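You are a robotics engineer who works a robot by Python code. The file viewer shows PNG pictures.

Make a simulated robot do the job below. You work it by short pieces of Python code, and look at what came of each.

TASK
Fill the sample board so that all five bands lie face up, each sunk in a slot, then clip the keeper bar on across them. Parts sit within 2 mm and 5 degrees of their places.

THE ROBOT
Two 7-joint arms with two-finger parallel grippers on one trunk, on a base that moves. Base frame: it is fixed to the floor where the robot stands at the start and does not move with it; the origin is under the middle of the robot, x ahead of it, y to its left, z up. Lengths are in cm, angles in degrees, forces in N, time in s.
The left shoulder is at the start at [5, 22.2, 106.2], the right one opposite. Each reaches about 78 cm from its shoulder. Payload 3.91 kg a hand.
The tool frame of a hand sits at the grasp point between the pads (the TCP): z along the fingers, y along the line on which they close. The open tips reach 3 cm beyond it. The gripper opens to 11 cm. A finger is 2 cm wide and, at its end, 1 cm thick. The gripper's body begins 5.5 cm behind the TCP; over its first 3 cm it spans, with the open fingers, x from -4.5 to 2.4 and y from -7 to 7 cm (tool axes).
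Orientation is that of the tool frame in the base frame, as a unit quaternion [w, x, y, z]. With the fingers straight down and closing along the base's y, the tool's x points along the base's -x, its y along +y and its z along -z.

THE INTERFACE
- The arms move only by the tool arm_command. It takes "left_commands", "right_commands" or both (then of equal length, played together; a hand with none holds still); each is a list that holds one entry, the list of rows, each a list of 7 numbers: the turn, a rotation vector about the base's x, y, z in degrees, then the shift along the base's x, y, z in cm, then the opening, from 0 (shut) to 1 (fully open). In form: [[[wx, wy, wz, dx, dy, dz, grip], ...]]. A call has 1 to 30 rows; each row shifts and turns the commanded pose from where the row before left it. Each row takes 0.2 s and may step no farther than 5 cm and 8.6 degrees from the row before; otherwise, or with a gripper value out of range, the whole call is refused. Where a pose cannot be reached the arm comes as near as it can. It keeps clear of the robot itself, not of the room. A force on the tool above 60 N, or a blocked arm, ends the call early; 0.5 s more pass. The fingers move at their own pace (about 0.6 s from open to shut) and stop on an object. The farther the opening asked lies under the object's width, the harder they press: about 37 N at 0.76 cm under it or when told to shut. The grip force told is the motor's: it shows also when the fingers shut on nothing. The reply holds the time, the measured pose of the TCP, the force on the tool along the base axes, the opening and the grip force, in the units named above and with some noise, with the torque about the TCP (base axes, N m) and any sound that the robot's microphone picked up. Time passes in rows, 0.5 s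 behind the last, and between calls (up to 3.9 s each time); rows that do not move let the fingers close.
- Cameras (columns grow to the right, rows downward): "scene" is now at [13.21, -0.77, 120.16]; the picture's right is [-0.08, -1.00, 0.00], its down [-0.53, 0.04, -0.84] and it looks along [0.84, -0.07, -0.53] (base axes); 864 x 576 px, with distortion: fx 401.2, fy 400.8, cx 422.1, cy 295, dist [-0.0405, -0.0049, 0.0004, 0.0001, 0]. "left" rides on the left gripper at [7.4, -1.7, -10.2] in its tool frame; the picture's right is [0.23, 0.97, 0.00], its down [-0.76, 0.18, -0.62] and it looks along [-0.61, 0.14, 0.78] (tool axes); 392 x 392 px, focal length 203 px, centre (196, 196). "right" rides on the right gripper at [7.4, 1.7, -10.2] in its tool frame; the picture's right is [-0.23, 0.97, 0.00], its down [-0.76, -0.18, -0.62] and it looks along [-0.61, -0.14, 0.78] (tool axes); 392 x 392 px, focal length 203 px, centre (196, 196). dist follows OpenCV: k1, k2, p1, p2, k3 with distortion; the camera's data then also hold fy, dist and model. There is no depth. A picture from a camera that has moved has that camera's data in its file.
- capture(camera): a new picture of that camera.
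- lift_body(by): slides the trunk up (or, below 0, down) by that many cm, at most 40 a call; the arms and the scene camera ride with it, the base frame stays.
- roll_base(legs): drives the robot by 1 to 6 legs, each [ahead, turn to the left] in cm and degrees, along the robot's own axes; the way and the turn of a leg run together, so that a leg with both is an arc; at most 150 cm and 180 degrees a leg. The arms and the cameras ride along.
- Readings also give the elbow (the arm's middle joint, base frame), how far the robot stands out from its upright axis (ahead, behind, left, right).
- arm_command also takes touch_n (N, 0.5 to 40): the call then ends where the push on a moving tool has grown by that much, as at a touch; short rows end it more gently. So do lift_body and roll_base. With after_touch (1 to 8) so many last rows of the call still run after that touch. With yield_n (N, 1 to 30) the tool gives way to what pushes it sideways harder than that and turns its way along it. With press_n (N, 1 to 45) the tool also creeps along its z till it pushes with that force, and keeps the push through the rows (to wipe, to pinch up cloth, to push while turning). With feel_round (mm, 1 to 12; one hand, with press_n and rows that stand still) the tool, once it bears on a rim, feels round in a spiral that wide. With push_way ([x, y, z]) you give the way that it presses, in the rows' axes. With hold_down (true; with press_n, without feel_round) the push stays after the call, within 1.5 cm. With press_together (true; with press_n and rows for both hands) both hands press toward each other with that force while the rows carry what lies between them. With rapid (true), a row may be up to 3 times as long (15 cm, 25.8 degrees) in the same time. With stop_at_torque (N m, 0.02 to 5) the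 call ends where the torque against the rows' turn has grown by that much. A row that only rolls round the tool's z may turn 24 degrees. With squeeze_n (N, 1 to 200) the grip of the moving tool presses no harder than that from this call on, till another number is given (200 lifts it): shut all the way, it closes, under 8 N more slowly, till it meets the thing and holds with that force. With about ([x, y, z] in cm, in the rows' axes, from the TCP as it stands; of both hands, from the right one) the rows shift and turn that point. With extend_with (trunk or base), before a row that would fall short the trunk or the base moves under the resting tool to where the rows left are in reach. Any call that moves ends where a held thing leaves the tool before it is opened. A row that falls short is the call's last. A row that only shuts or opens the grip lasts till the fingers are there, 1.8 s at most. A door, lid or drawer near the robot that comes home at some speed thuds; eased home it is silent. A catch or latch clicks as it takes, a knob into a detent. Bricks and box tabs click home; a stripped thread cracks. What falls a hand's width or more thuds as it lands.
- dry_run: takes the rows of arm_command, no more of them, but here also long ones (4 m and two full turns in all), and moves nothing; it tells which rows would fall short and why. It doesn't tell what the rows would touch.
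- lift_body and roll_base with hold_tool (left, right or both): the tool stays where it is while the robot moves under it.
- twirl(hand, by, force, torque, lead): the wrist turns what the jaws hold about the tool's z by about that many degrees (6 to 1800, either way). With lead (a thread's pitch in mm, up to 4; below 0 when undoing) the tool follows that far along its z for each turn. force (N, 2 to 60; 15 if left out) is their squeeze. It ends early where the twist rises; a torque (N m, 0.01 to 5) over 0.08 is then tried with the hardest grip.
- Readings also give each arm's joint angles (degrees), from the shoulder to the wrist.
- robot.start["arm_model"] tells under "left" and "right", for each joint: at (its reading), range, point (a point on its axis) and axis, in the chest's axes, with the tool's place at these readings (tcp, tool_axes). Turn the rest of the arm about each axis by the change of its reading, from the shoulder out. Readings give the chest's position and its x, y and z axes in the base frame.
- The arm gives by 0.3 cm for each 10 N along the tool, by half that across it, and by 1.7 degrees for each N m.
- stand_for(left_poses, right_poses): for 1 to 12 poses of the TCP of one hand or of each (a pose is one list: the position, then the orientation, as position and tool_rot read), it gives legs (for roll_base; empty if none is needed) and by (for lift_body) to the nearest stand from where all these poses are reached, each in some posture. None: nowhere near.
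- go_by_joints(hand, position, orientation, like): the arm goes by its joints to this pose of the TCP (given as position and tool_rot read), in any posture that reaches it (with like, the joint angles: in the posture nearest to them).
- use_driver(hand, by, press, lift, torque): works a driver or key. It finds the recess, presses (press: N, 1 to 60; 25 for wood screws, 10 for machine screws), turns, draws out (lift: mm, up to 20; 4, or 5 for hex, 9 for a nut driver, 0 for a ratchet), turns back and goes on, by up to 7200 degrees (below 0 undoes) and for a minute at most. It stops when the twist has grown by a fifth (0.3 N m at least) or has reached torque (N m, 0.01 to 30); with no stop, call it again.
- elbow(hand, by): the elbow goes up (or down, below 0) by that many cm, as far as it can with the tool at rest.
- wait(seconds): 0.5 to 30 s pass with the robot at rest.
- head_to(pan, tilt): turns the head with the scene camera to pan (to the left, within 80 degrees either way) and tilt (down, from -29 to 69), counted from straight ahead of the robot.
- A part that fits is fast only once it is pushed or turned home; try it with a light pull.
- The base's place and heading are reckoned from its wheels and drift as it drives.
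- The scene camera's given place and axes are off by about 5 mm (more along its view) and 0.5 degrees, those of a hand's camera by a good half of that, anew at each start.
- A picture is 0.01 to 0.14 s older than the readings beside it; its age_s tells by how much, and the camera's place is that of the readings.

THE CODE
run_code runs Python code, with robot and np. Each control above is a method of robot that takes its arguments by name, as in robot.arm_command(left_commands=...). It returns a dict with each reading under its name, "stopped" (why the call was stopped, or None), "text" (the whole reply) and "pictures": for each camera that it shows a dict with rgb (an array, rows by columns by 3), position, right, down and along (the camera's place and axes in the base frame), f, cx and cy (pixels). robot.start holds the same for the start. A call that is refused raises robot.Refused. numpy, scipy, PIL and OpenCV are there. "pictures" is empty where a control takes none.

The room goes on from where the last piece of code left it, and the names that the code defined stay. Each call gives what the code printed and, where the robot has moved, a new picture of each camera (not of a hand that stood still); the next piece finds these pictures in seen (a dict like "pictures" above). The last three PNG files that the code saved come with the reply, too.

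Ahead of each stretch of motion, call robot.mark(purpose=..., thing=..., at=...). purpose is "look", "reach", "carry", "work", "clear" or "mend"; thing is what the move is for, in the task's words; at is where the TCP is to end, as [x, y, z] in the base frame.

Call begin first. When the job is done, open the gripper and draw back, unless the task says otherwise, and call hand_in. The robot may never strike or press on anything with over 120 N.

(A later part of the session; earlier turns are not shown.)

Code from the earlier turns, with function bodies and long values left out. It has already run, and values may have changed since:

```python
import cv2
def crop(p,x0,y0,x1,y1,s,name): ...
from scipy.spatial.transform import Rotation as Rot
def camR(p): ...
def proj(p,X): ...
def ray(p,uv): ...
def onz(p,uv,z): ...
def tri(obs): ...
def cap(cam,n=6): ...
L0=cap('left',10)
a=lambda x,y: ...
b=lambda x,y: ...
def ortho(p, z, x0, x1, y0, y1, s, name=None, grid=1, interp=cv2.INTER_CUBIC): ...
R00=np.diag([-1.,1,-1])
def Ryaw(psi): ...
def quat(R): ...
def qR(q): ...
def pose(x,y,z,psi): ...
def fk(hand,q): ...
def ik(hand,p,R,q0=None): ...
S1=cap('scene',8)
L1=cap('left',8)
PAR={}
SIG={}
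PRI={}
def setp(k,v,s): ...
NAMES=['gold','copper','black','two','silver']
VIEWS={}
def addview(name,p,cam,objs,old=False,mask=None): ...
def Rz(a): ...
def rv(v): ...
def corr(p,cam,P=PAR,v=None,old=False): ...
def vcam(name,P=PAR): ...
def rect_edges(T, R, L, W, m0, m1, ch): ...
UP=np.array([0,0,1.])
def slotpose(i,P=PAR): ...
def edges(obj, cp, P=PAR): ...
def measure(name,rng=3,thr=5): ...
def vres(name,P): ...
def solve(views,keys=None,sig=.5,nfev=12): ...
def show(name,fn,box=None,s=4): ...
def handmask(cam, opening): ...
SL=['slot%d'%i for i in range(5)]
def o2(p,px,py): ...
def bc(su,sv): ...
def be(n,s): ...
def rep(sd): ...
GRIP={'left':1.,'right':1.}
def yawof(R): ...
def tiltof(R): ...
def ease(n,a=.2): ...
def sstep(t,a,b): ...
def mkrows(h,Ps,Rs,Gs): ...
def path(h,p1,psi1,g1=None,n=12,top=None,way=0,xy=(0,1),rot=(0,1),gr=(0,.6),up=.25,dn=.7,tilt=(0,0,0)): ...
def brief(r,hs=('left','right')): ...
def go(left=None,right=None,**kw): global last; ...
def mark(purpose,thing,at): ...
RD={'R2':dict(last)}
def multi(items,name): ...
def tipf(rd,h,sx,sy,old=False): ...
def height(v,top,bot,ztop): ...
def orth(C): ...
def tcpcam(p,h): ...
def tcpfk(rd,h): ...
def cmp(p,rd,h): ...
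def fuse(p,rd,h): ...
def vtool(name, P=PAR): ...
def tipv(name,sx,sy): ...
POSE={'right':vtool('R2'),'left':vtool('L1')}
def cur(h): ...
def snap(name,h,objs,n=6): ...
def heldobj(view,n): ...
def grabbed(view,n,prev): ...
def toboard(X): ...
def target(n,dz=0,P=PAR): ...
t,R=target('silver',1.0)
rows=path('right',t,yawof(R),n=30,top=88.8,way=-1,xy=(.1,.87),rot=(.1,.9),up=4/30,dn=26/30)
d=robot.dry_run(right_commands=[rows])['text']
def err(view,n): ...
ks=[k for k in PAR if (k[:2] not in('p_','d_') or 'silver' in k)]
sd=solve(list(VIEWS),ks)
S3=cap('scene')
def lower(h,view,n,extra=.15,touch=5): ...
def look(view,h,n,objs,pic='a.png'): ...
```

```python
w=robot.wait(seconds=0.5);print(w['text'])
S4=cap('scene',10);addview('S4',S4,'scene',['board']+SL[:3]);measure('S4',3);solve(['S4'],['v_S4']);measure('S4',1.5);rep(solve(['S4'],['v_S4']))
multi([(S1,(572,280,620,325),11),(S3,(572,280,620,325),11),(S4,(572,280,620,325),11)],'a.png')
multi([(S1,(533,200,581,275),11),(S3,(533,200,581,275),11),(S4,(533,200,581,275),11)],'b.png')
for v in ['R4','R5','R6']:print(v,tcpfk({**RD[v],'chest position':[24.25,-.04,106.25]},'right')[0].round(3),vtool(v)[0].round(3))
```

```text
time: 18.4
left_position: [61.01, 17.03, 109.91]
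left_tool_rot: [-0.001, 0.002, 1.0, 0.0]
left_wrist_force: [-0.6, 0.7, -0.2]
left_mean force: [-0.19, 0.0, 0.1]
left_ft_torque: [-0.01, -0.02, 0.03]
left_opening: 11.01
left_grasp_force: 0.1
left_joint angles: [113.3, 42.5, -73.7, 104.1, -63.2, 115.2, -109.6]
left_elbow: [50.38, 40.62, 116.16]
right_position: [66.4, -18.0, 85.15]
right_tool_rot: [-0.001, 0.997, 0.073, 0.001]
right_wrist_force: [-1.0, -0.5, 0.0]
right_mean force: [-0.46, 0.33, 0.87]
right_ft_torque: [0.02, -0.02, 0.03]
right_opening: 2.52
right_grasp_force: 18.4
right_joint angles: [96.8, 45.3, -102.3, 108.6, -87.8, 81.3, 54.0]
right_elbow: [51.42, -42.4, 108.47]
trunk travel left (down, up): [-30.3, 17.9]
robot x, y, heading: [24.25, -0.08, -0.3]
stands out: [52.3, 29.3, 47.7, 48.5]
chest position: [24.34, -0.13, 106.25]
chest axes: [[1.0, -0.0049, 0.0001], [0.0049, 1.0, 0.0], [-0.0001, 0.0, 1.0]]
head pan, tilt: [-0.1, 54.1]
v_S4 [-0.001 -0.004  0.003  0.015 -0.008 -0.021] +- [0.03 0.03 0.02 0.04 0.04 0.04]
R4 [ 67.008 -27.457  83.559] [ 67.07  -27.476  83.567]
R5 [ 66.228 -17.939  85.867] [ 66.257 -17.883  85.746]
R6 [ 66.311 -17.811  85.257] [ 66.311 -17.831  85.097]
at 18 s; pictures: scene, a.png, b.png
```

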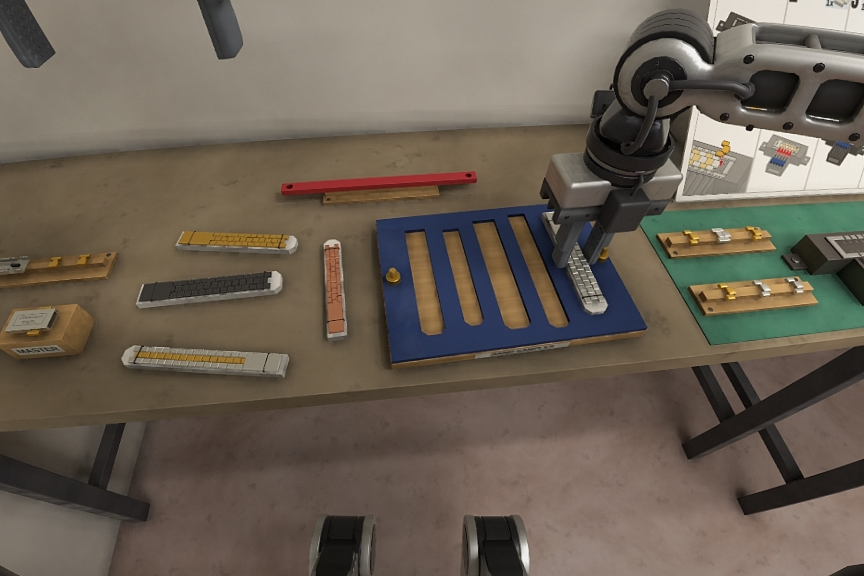

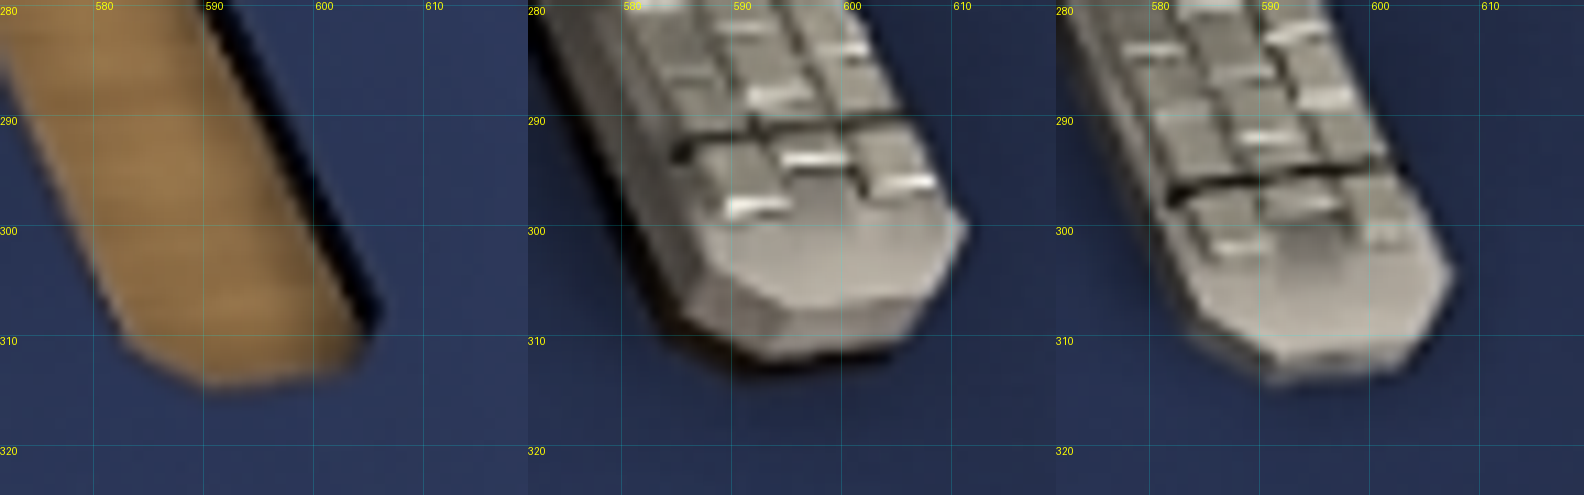

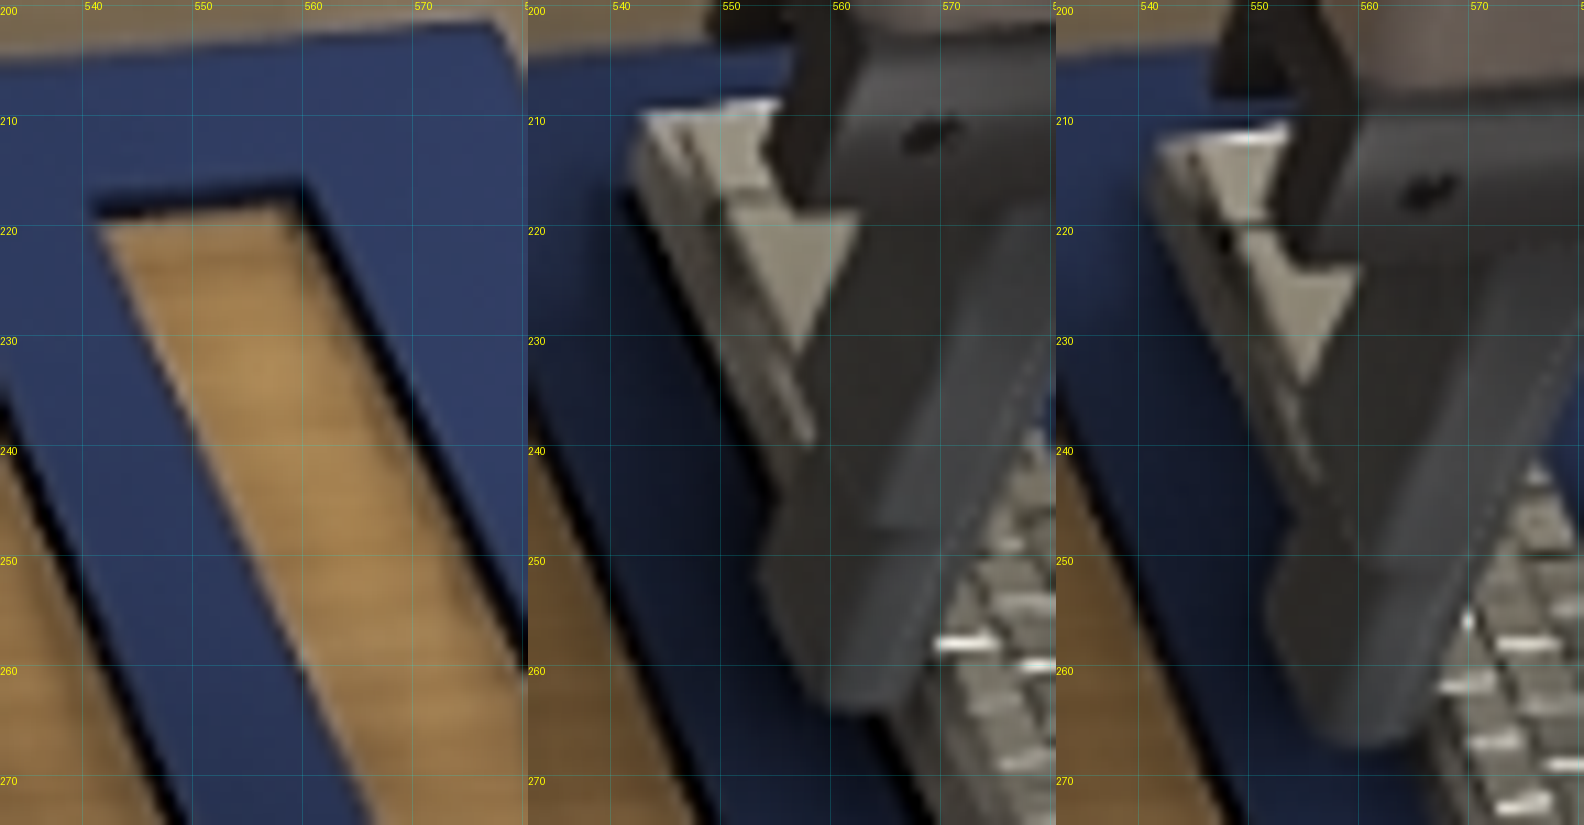

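```python
H0=PAR['h_silver'].copy()
def corners(view,n):
    t,R=vtool(view);h=PAR['h_'+n];T=t+R@h[:3];B=R@R00@Rz(h[3])@rv([h[4],h[5],0]);L,W=PAR['d_'+n];i=NAMES.index(n)
    for nm,s in(('square',-1),('round',1)):
        X=toboard(T+B@[s*L/2,0,-PAR['th'][0]])[0]
        print(nm,'end gap %.3f'%(PAR['sL'][i]/2-abs(X[0]-PAR['su'][i])),'v off %.3f'%(X[1]-PAR['sv'][i]),'bottom z %.3f'%X[2])
SIG['h_silver'][5]=3;rep(solve(['R6'],['v_R6','h_silver']));corners('R6','silver')
PRI['h_silver'][5]=1.75;SIG['h_silver'][5]=.1;rep(solve(['R6'],['v_R6','h_silver']));corners('R6','silver')
def bright(p,g=.5):
    q=dict(p);q['rgb']=255*(np.asarray(p['rgb'])/255)**g;return q
multi([(bright(VIEWS['R5']['p']),(125,15,205,85),10),(bright(VIEWS['R6']['p']),(125,15,205,85),10)],'a.png')
```

```text
v_R6 [-0.107  0.004  0.089  0.009  0.032 -0.041] +- [0.02 0.02 0.01 0.07 0.06 0.06]
h_silver [ 0.147  0.006  2.619 -0.192  0.196  2.016] +- [0.01 0.01 0.03 0.18 0.2  0.79]
square end gap -0.007 v off 0.047 bottom z 0.004
round end gap 0.104 v off 0.071 bottom z -0.552
v_R6 [-0.107  0.004  0.089  0.009  0.032 -0.041] +- [0.02 0.02 0.01 0.07 0.06 0.06]
h_silver [ 0.15   0.007  2.616 -0.152  0.202  1.756] +- [0.01 0.01 0.03 0.13 0.2  0.1 ]
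square end gap -0.008 v off 0.052 bottom z -0.027
round end gap 0.103 v off 0.065 bottom z -0.515
at 18 s; pictures: a.png
```

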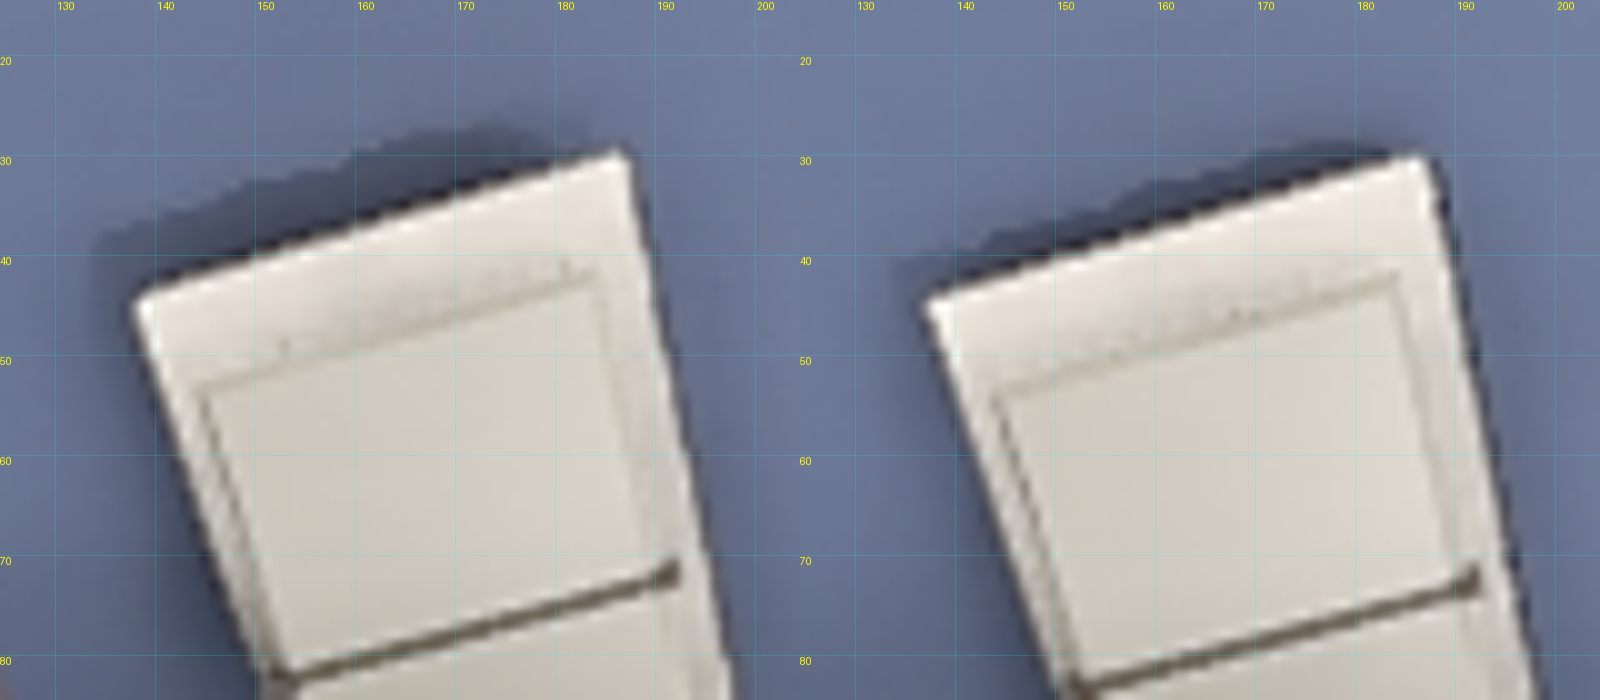

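```python
def brow(u,v,z,g=0,yaw=0): return [0,0,float(yaw)]+[float(x) for x in Rz(PAR['board'][2])@[u,v,z]]+[g]
mark('carry','silver band',target('silver')[0])
go(right=[brow(-.13,-.04,-.02),brow(0,0,-.12),brow(0,0,-.12),brow(0,0,-.12)],touch_n=10)
PRI['h_silver'][5]=.8;SIG['h_silver'][5]=3
look('R7','right','silver',['board']+SL[:4]);corners('R7','silver')
S5=cap('scene',10)
multi([(S4,(533,200,620,325),8),(S5,(533,200,620,325),8)],'a.png')
```

```text
t 19.4 stopped: None
right [66.36, -17.93, 84.93] yaw -171.74 tilt [0.23 0.02] F [2.3, 1.3, 3.7] T [0.0, 0.08, -0.05] open 2.53 grip 18.5 q [96.6, 45.4, -102.4, 108.7, -88.0, 81.1, 54.0]
right joints allow a turn about the tool's z of: [110.0, -220.0]
chest position: [24.36, -0.11, 106.26]
R7 [ 66.3  -17.92  84.85] -171.73 [ 0.24 -0.  ]
v_R7 [-0.089  0.069  0.021  0.011  0.073 -0.004] +- [0.02 0.02 0.01 0.07 0.06 0.06]
h_silver [ 0.167 -0.     2.625 -0.179  0.185  0.239] +- [0.01 0.01 0.03 0.18 0.2  0.82]
fit 0.028
to go [ 0.053 -0.064  0.043] board axes [ 0.044 -0.071  0.043] turn [-0.03  0.27  0.11]
square end gap 0.071 v off 0.056 bottom z -0.466
round end gap 0.017 v off 0.085 bottom z -0.537
at 19 s; pictures: scene, a.png
```

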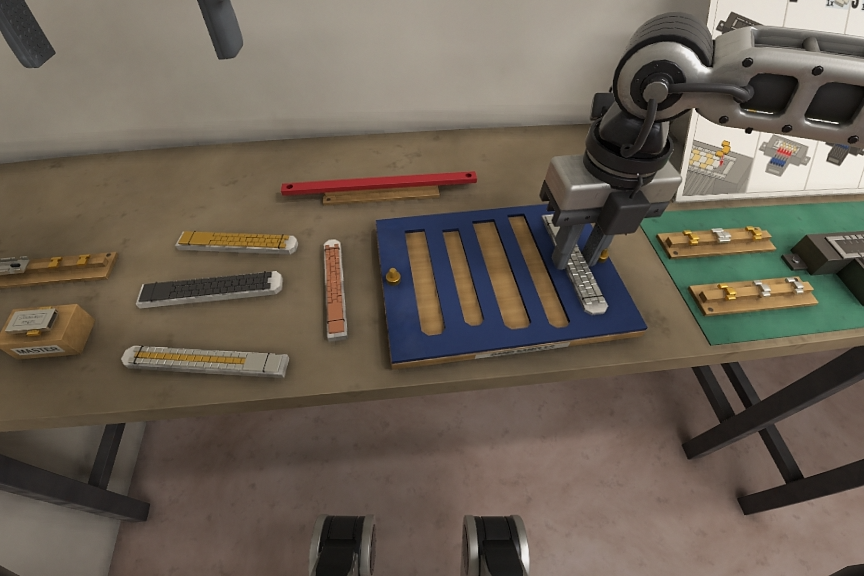

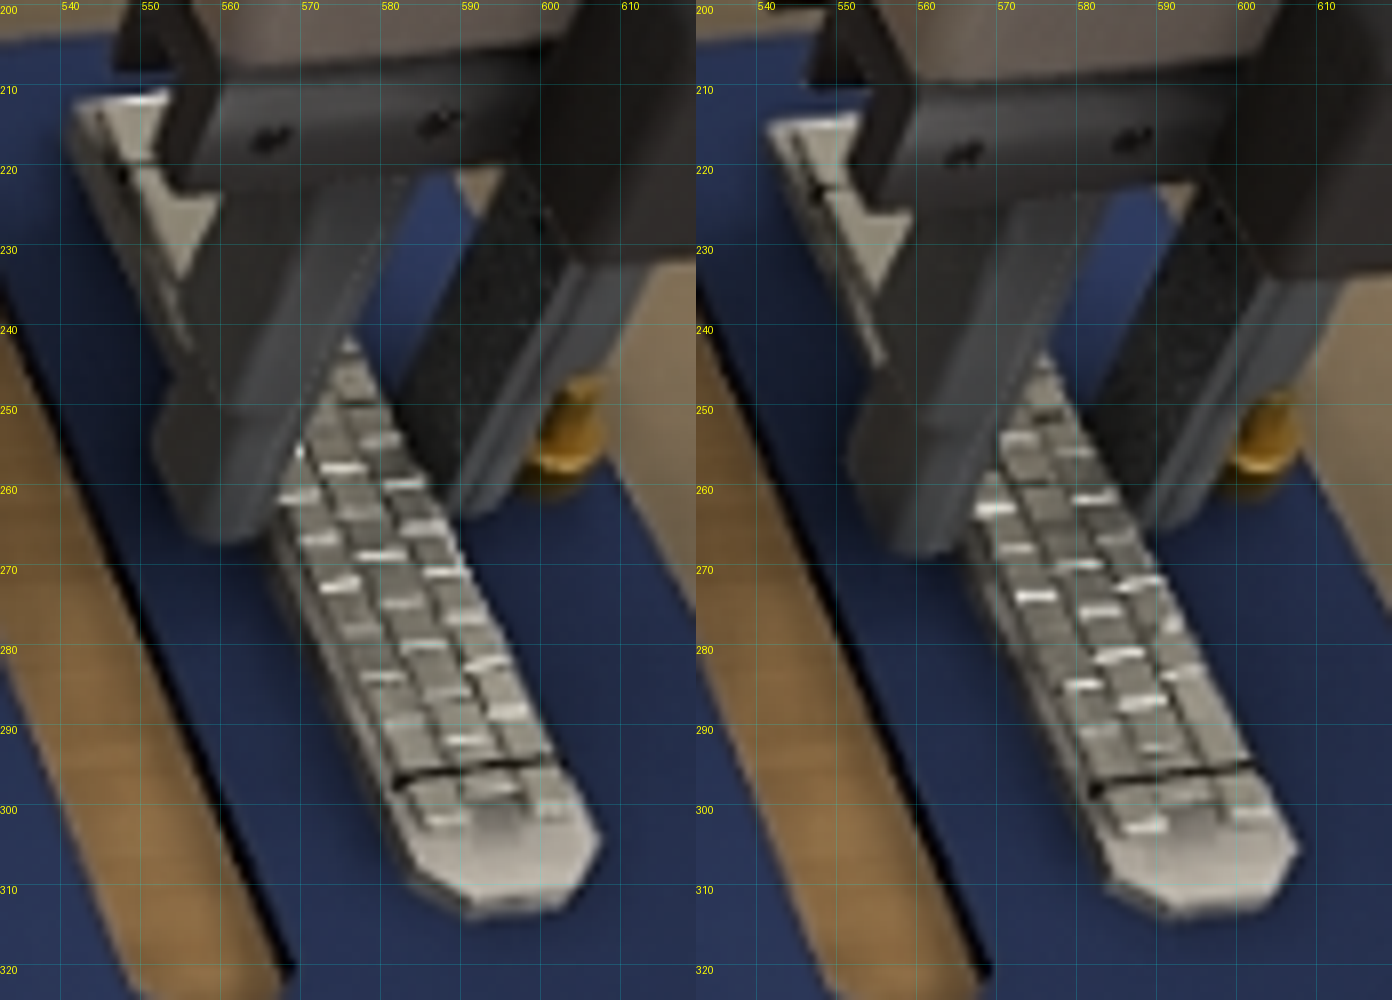

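```python
def clearrows(h,g,dz=3.0):
    rows=[[0,0,0,0,0,0,g],[0,0,0,0,0,.35*dz,g],[0,0,0,0,0,.65*dz,g]]
    POSE[h]=(POSE[h][0]+UP*dz,POSE[h][1]);GRIP[h]=g;return rows
park=[57,-38,99]
rows=clearrows('right',.266,3.5);rows+=path('right',park,-171.7,1.0,n=9,gr=(.2,1))
d=robot.dry_run(right_commands=[rows])['text'];print(d)
assert d.startswith('every')
mark('clear','silver band',park);go(right=rows)
g=PAR['p_gold'];zt=PAR['zt'][0]
tL=[g[0],g[1],zt+6]
rows=path('left',tL,g[2]+180,.33,n=14,xy=(0,.85),rot=(0,.93))
d=robot.dry_run(left_commands=[rows])['text'];print(d)
assert d.startswith('every')
mark('reach','gold band',[g[0],g[1],zt+3.5]);go(left=rows)
snap('L2','left',['gold','black','copper']);S6=cap('scene')
show('L2','a.png',(0,0,392,260),s=4)
multi([(S6,(520,195,640,330),8)],'b.png')
```

```text
every row is in reach
t 22.6 stopped: None
right [56.83, -38.2, 98.9] yaw -171.98 tilt [0.1  0.24] F [0.0, -1.2, 0.3] T [0.05, 0.01, 0.0] open 11.01 grip 0.0 q [112.0, 84.8, -89.3, 116.9, -77.4, 109.2, 26.0]
right joints allow a turn about the tool's z of: [140.0, -190.0]
chest position: [24.35, -0.13, 106.25]
every row is in reach
t 25.7 stopped: None
left [70.44, 22.64, 86.27] yaw 87.00 tilt [0.17 0.16] F [-0.4, -0.3, 0.3] T [0.0, 0.0, 0.04] open 3.7 grip 0.1 q [99.7, 48.6, -104.6, 99.1, -84.8, 82.0, -43.5]
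left joints allow a turn about the tool's z of: [120.0, -210.0]
chest position: [24.35, -0.12, 106.23]
L2 [70.47 22.66 86.23] 87.0 [0.15 0.11]
at 26 s; pictures: scene, right, left, a.png, b.png
```

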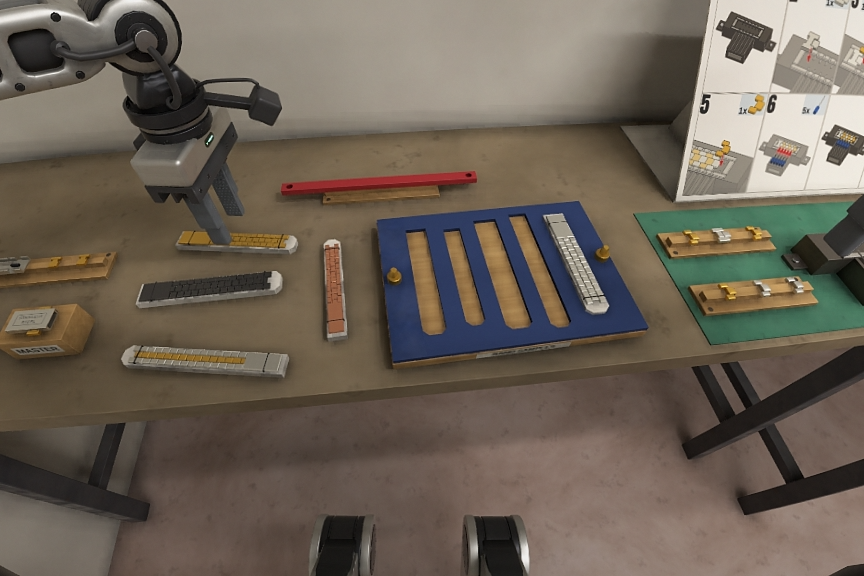

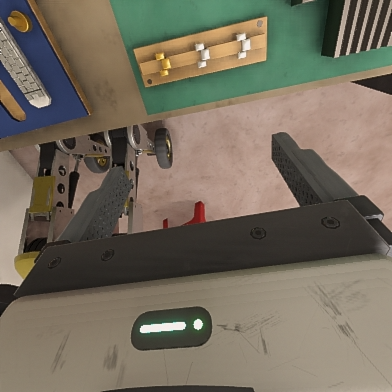

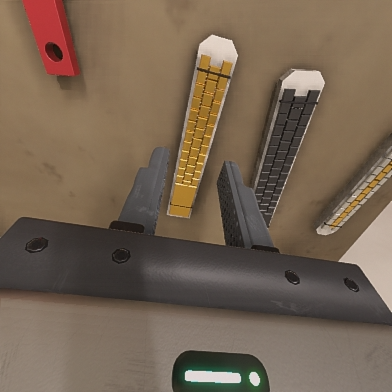

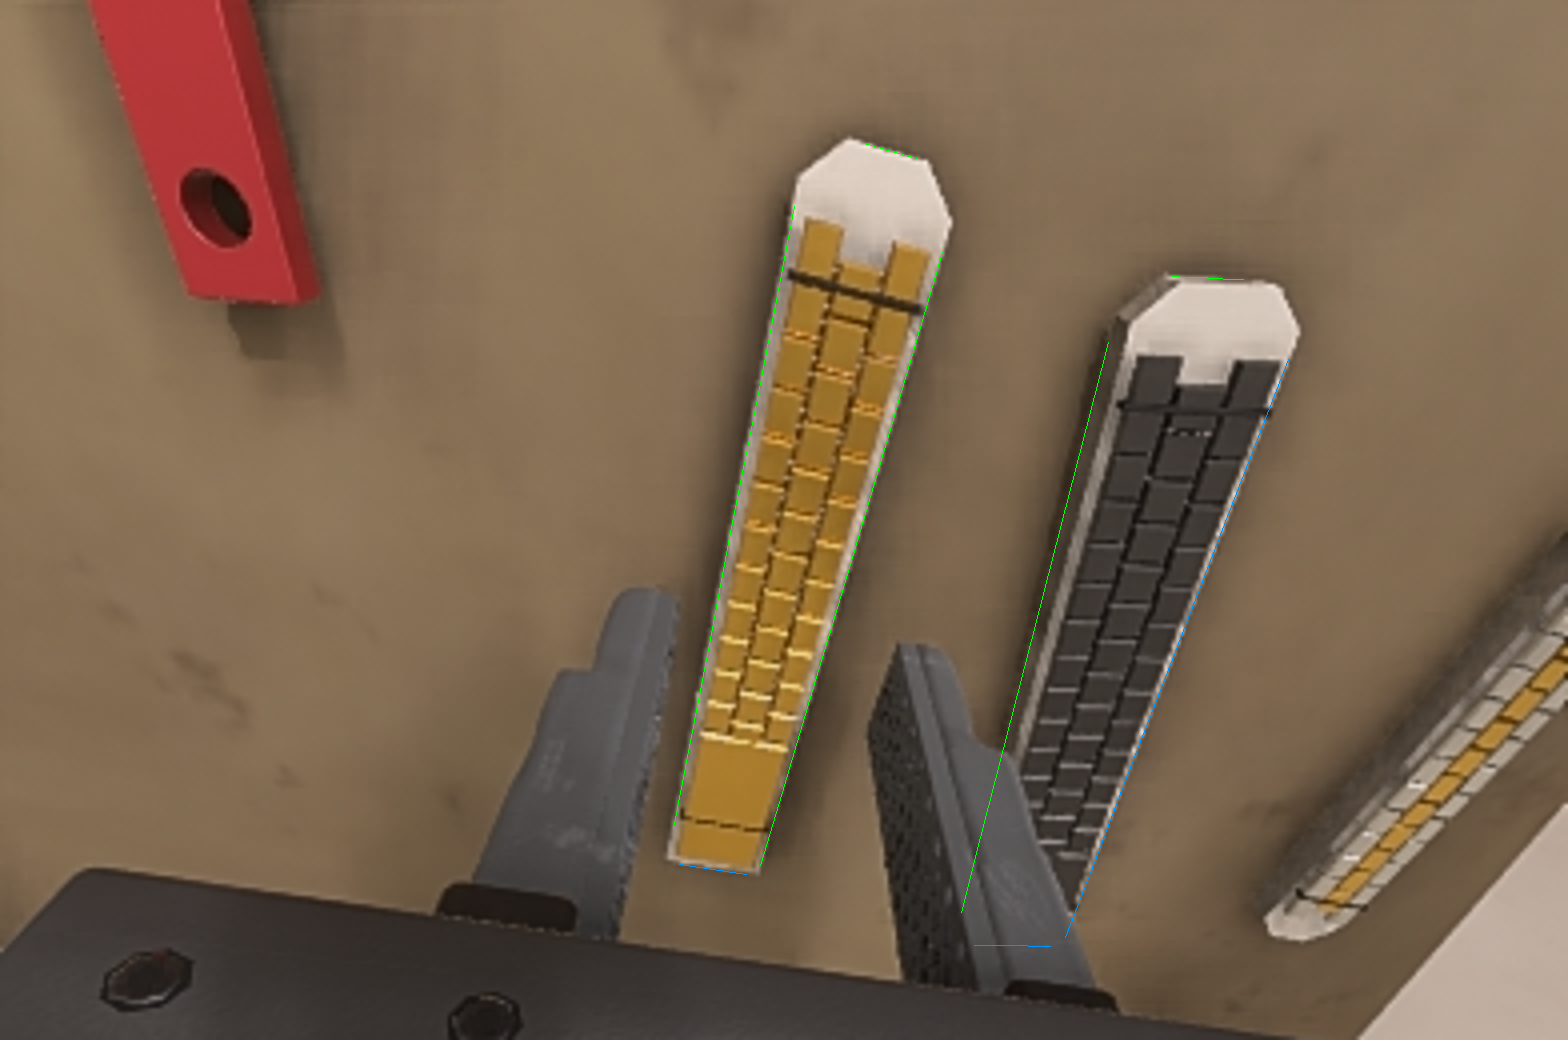

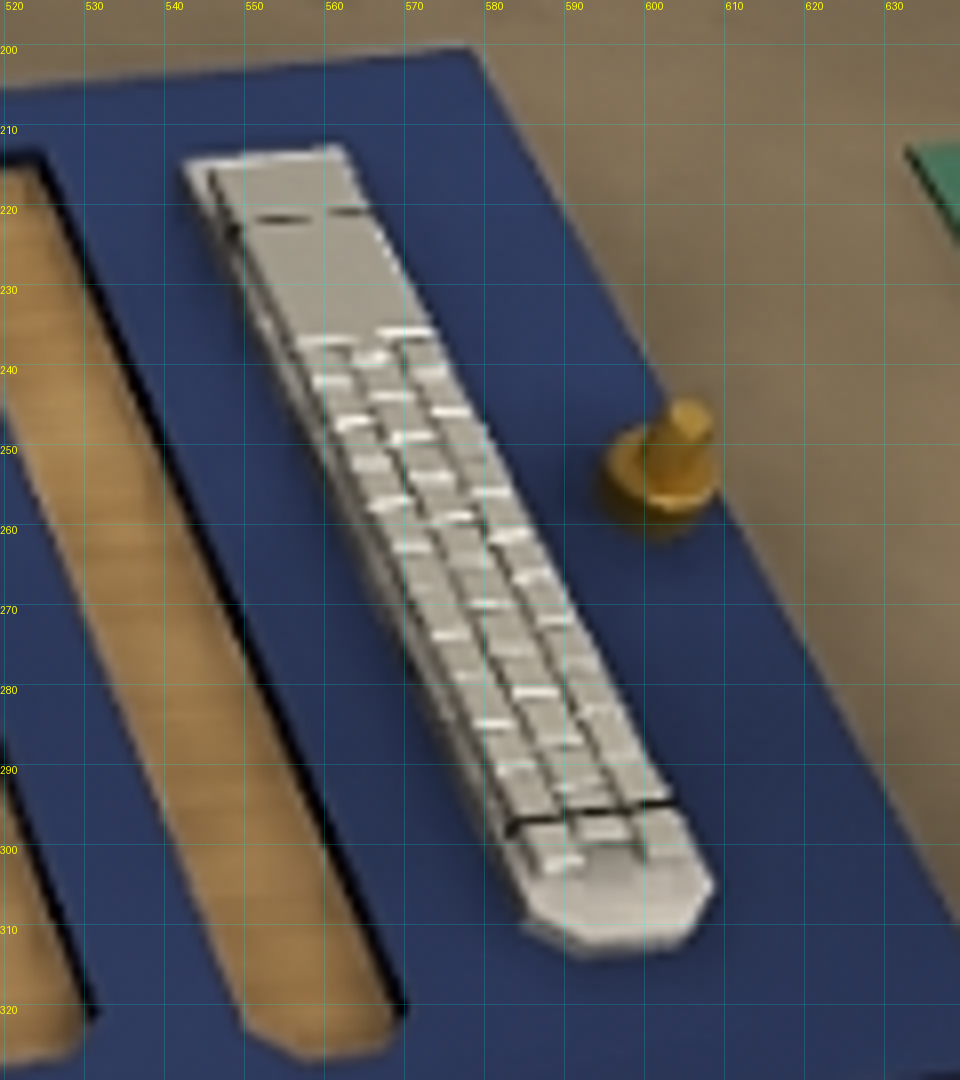

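```python
class Alias:
    def __init__(s,P,m):s.P=P;s.m=m
    def __getitem__(s,k):return s.P[s.m.get(k,k)]
_vres=vres
def vres(name,P): return _vres(name,Alias(P,VIEWS[name].get('al',{})))
def newepoch(k,old):
    setp(old,PAR[k],SIG[k])
    for v in VIEWS.values():v.setdefault('al',{}).setdefault(k,old)
newepoch('board','board0');VIEWS['L2']['al']={}
print(S1['position'],S6['position'])
addview('S6',S6,'scene',['board']+SL[:4])
PAR['v_S6']=PAR['v_S1'].copy()
for rng in(3,1.5):measure('S6',rng);sd=solve(['S6'],['board'])
print(PAR['board']-PAR['board0'])
g1=S1['rgb'].mean(2).astype(np.float32);g6=S6['rgb'].mean(2).astype(np.float32)
for bx in[(660,215,780,330),(0,250,120,370),(110,260,360,390),(370,200,530,370)]:
    print(cv2.phaseCorrelate(g1[bx[1]:bx[3],bx[0]:bx[2]].copy(),g6[bx[1]:bx[3],bx[0]:bx[2]].copy(),cv2.createHanningWindow((bx[2]-bx[0],bx[3]-bx[1]),cv2.CV_32F)))
L2=VIEWS['L2']['p']
multi([(L2,(140,135,180,195),10),(L2,(205,145,245,205),10),(L0,(85,120,125,180),10),(L1,(250,155,290,215),10)],'b.png')
multi([(S6,(180,180,270,260),12)],'c.png')
```

```text
[ 35.83  -0.15 116.94] [ 35.83  -0.15 116.85]
[ 0.02348529 -0.12583028 -0.03866069]
((0.3821594405549291, -0.6439013707545271), 0.8833433736695183)
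((-0.7160199301446113, -0.5480509823213424), 0.8580216333601209)
((-0.19181633387073305, -0.2613850260448771), 0.7741279373734086)
((0.8939486242351649, -0.6357245087172885), 0.845549103418986)
at 26 s; pictures: b.png, c.png
```

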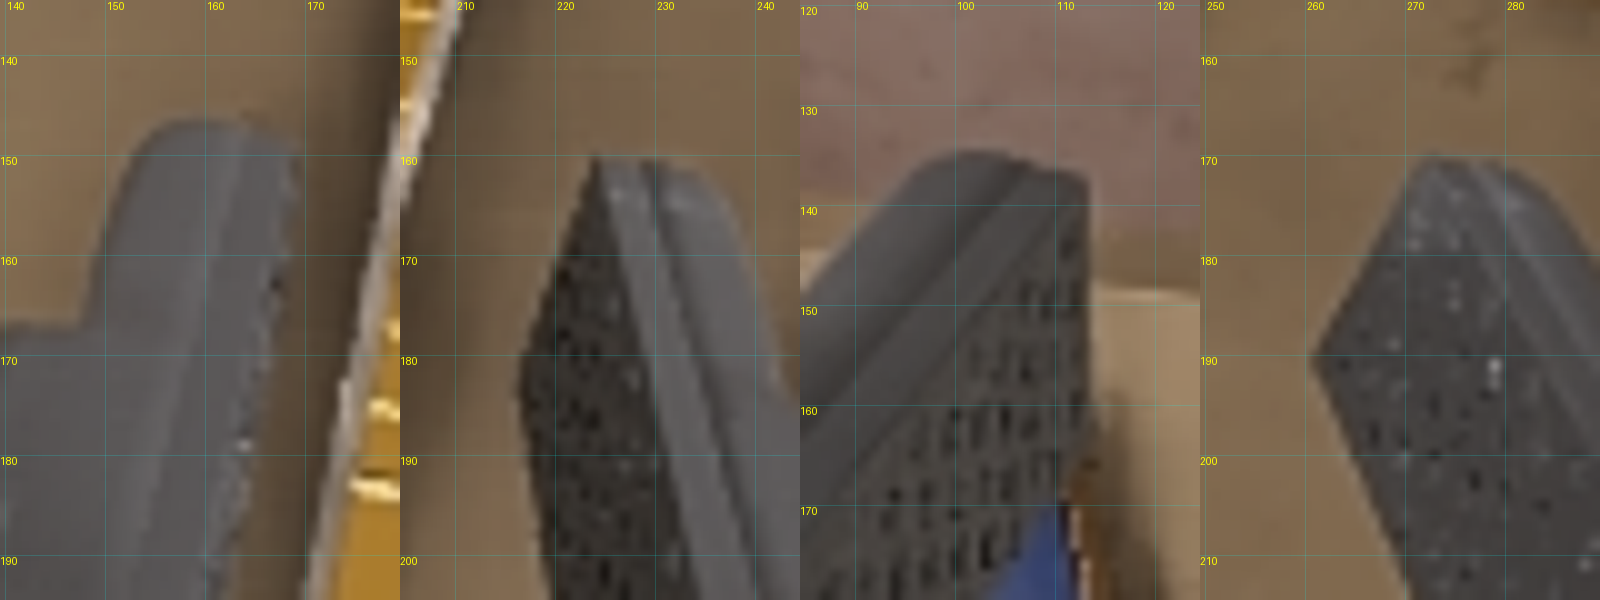

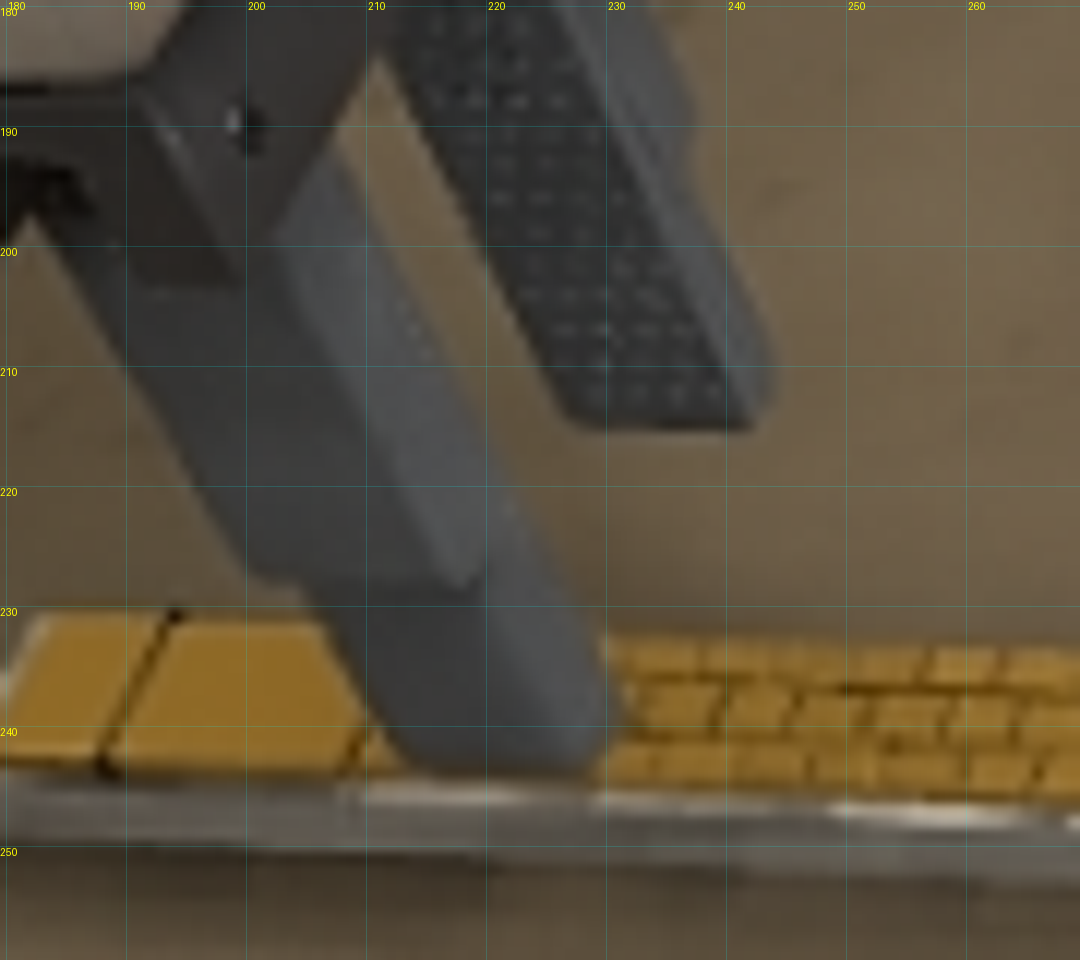

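```python
import inspect
_edges=edges
def edges(obj,cp,P=PAR):
    if obj in NAMES:
        out={};x,y,a=P['p_'+obj]
        for k,(A,B,n) in rect_edges(np.array([x,y,P['zt'][0]+P['th'][0]]),Rz(a),*P['d_'+obj],.4,.3,.6).items():
            t=(cp-A)@n/(cp-A)[2]
            if t>0: A=A-UP*P['th'][0];B=B-UP*P['th'][0]
            out[k]=(A,B,n,(0,.3,.7) if .12>t>{'l':-.3,'r':-.3,'s':-1.2,'n':-2}[k] else None)
        return out
    return _edges(obj,cp,P)
VIEWS['L2']['pts']=[(tipv('L2',*s),np.array(u),1) for s,u in[((1,-1),(169.8,148.6)),((1,1),(223.9,160)),((-1,1),(215.9,181.5))]]
VIEWS['L1']['pts']=[(tipv('L1',*s),np.array(u),1) for s,u in[((1,-1),(113.5,137.3)),((-1,-1),(113.6,163)),((1,1),(271.6,169.7)),((-1,1),(260.4,190.3))]]
VIEWS['S6']['pts']=[(tipv('L2',*s),np.array(u),1) for s,u in[((1,-1),(242.3,215.6)),((-1,-1),(227.2,215.4))]]
VIEWS['S6']['objs']+=['copper','two'];VIEWS['L1']['objs']+=NAMES[:4];VIEWS['S1']['objs']+=NAMES[:4]
for v in ['S1','S6','L1','L2']:measure(v,2)
CAL=['S0','L0','R0','S1','L1','R1','R2','S2','R3','R5','S6','L2']
setp('h_silver',H0,[.1,.1,.03,.5,.2,.15]);setp('h_silver',[0.164,0.009,2.618,0.022,0.198,-0.046],[.1,.1,.03,.5,.2,.15])
sd=solve(CAL);rep({k:v for k,v in sd.items() if k[0]!='v' or k in('v_L2','v_S6')})
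for v in ['L2','L1','S6']:print([np.round(proj(vcam(v),f(PAR))[0]-u,1) for f,u,w in VIEWS[v]['pts']])
print(vtool('L2')[0]);show('L2','a.png',(100,0,392,260),s=4)
```

```text
c_scene [-0.145 -0.332 -0.096 -0.079  0.259 -0.385] +- [0.08 0.07 0.06 0.07 0.09 0.09]
c_left [ 0.075 -0.23   0.472 -0.125  0.029  0.29 ] +- [0.03 0.04 0.06 0.13 0.1  0.09]
c_right [ 0.065  0.244 -0.319 -0.041  0.003 -0.165] +- [0.03 0.03 0.05 0.08 0.08 0.09]
board [65.222 -9.316  8.174] +- [0.06 0.04 0.11]
zb [81.927] +- [0.06]
zt [80.191] +- [0.06]
depth [0.456] +- [0.01]
th [0.847] +- [0.02]
bdim [19.708 26.693] +- [0.03 0.04]
sv [ 8.789  4.398  0.011 -4.375 -8.765] +- [0.01 0.01 0.01 0.01 0.01]
su [-0.027 -0.026 -0.023 -0.025 -0.024] +- [0.02 0.01 0.01 0.01 0.02]
sL [14.99  14.001 16.    16.996 15.007] +- [0.04 0.03 0.03 0.03 0.04]
sW [2.447 2.061 2.863 2.266 2.662] +- [0.01 0.01 0.01 0.01 0.01]
p_gold [ 70.514  22.632 -93.119] +- [0.06 0.05 0.17]
d_gold [14.912  2.383] +- [0.05 0.02]
p_copper [63.671  9.627  9.735] +- [0.05 0.04 0.14]
d_copper [13.932  1.983] +- [0.05 0.01]
p_black [ 62.601  23.733 -84.818] +- [2.99 0.28 1.81]
d_black [15.886  2.766] +- [0.05 0.1 ]
p_two [54.074 21.75  86.78 ] +- [0.06 0.06 0.15]
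d_two [16.893  2.21 ] +- [0.05 0.02]
p_silver [ 66.912 -27.545   6.774] +- [0.05 0.04 0.13]
d_silver [14.946  2.606] +- [0.06 0.01]
base0 [ 0.025  0.013 -0.098] +- [0.07 0.11 0.1 ]
tip [0.962 0.083 3.005] +- [0.01 0.02 0.04]
h_silver [ 0.164  0.012  2.61  -0.014  0.213 -0.038] +- [0.03 0.02 0.03 0.16 0.2  0.15]
v_L2 [-0.01  -0.01  -0.021  0.004 -0.005 -0.001] +- [0.05 0.05 0.05 0.09 0.1  0.1 ]
board0 [65.211 -9.202  8.241] +- [0.04 0.03 0.09]
v_S6 [-0.002  0.     0.002  0.009 -0.008  0.015] +- [0.04 0.04 0.03 0.06 0.06 0.07]
[array([-0.7,  0.1]), array([-0.2, -0.1]), array([0.1, 0.4])]
[array([-0.2, -0.1]), array([ 0.4, -0.4]), array([0. , 0.1]), array([0.2, 0. ])]
[array([-0.1,  0.2]), array([-0.3, -0.1])]
[70.48467069 22.6367692  86.24368201]
at 26 s; pictures: a.png
```

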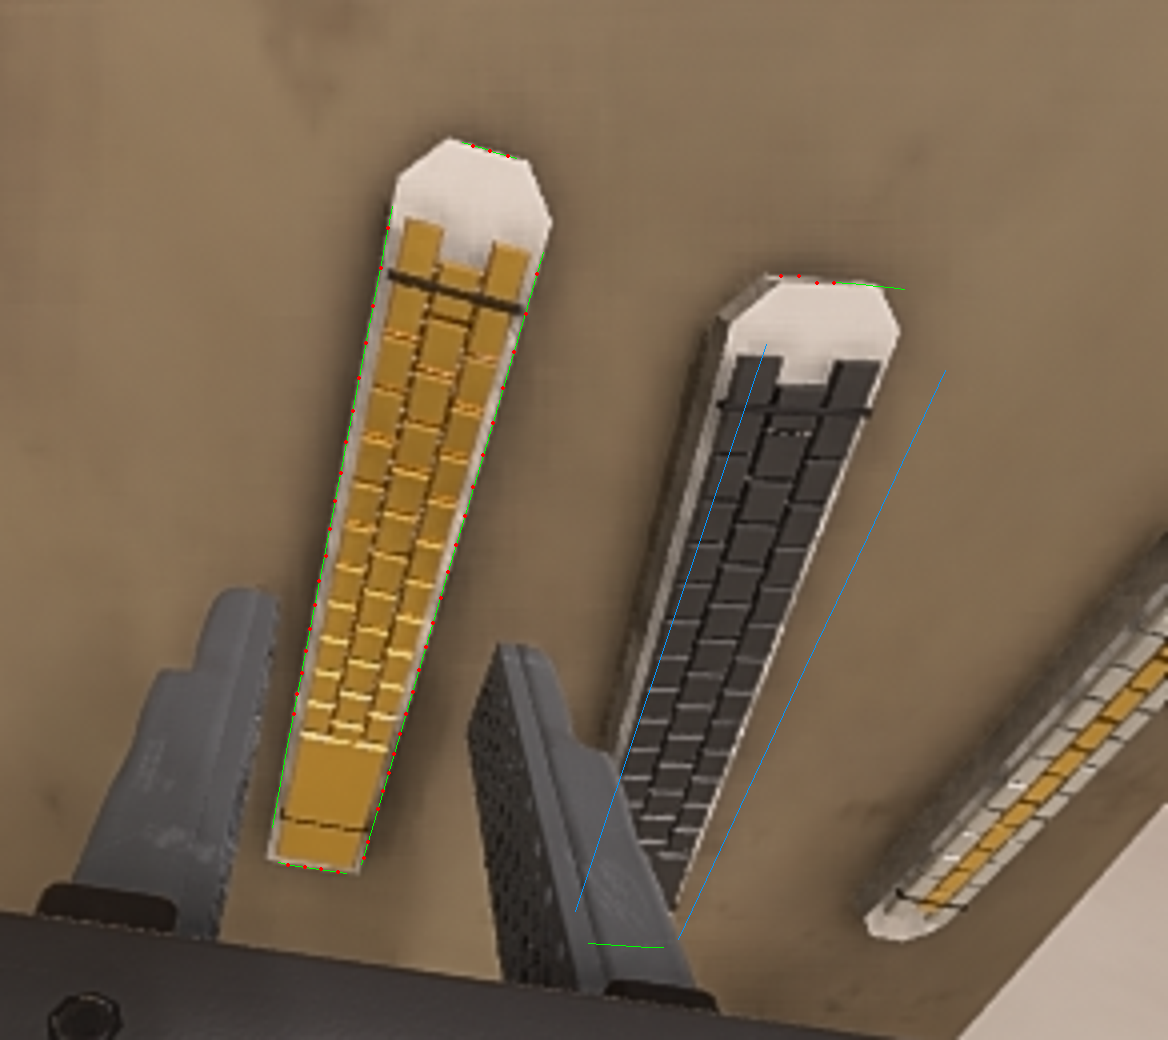

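```python
setp('p_black',[63.27,23.8,-82.3],[.1,.1,.3])
POSE['left']=vtool('L2')
def pick(n,label,psi,view,off=0,objs=()):
    g=PAR['p_'+n];t=np.array([g[0],g[1],PAR['zt'][0]+3.52])+Rz(g[2])@[off,0,0]
    mark('reach',label,t)
    r=go(left=path('left',t,psi,n=5,xy=(0,.7),rot=(0,.6)),touch_n=8)
    assert r['stopped'] is None
    snap(view+'a','left',[n]+list(objs));SIG['v_'+view+'a'][:3]=.08
    for rng in(4,1.5):measure(view+'a',rng);solve([view+'a'],['v_'+view+'a'])
    tt,R=vtool(view+'a');d=t-tt;print('off',d.round(3))
    assert np.abs(d).max()<.3
    dz=d[2] if abs(d[2])>.07 else 0
    go(left=([[0,0,0,0,0,float(dz),GRIP['left']]] if dz else [])+[[0,0,0,0,0,0,0]],squeeze_n=20)
    snap(view,'left',[n]+list(objs));grabbed(view,n,view+'a')
    if dz:
        PRI['h_'+n][2]+=dz;rep(solve([view],['v_'+view,'h_'+n]))
    show(view,'a.png',(60,0,340,260),s=4)
pick('gold','gold band',PAR['p_gold'][2]+180,'L3',1.5)
```

```text
t 27.6 stopped: None
left [70.35, 21.22, 83.58] yaw 86.92 tilt [0.17 0.16] F [-0.2, 0.2, -0.6] T [0.05, -0.04, -0.03] open 3.7 grip 0.0 q [96.9, 46.1, -106.1, 98.8, -86.9, 78.4, -41.2]
left joints allow a turn about the tool's z of: [130.0, -210.0]
chest position: [24.37, -0.1, 106.24]
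L3a [70.43 21.16 83.59] 86.95 [0.13 0.14]
off [-0.019  0.005  0.051]
t 28.7 stopped: None
left [70.35, 21.21, 83.56] yaw 86.92 tilt [0.08 0.08] F [0.4, 0.0, 0.3] T [0.01, 0.0, 0.02] open 2.33 grip 18.4 q [96.9, 46.1, -106.1, 98.8, -86.9, 78.4, -41.2]
left_mean force: [0.27, -0.04, 0.17]
right_mean force: [0.03, -0.29, 0.05]
left joints allow a turn about the tool's z of: [130.0, -210.0]
chest position: [24.38, -0.11, 106.23]
L3 [70.43 21.16 83.58] 86.95 [0.09 0.1 ]
before [-1.499  0.011  2.626] 179.94 [ 0.14 -0.12  0.  ]
v_L3 [-0. -0. -0.  0. -0. -0.] +- [0.06 0.06 0.06 0.1  0.1  0.1 ]
h_gold [-1.50700e+00  0.00000e+00  2.63000e+00  1.79976e+02  1.26000e-01
 -1.16000e-01] +- [0.02 0.01 0.03 0.13 0.2  0.15]
[70.43092182 21.15835443 83.57771769]
at 29 s; pictures: scene, left, a.png
```

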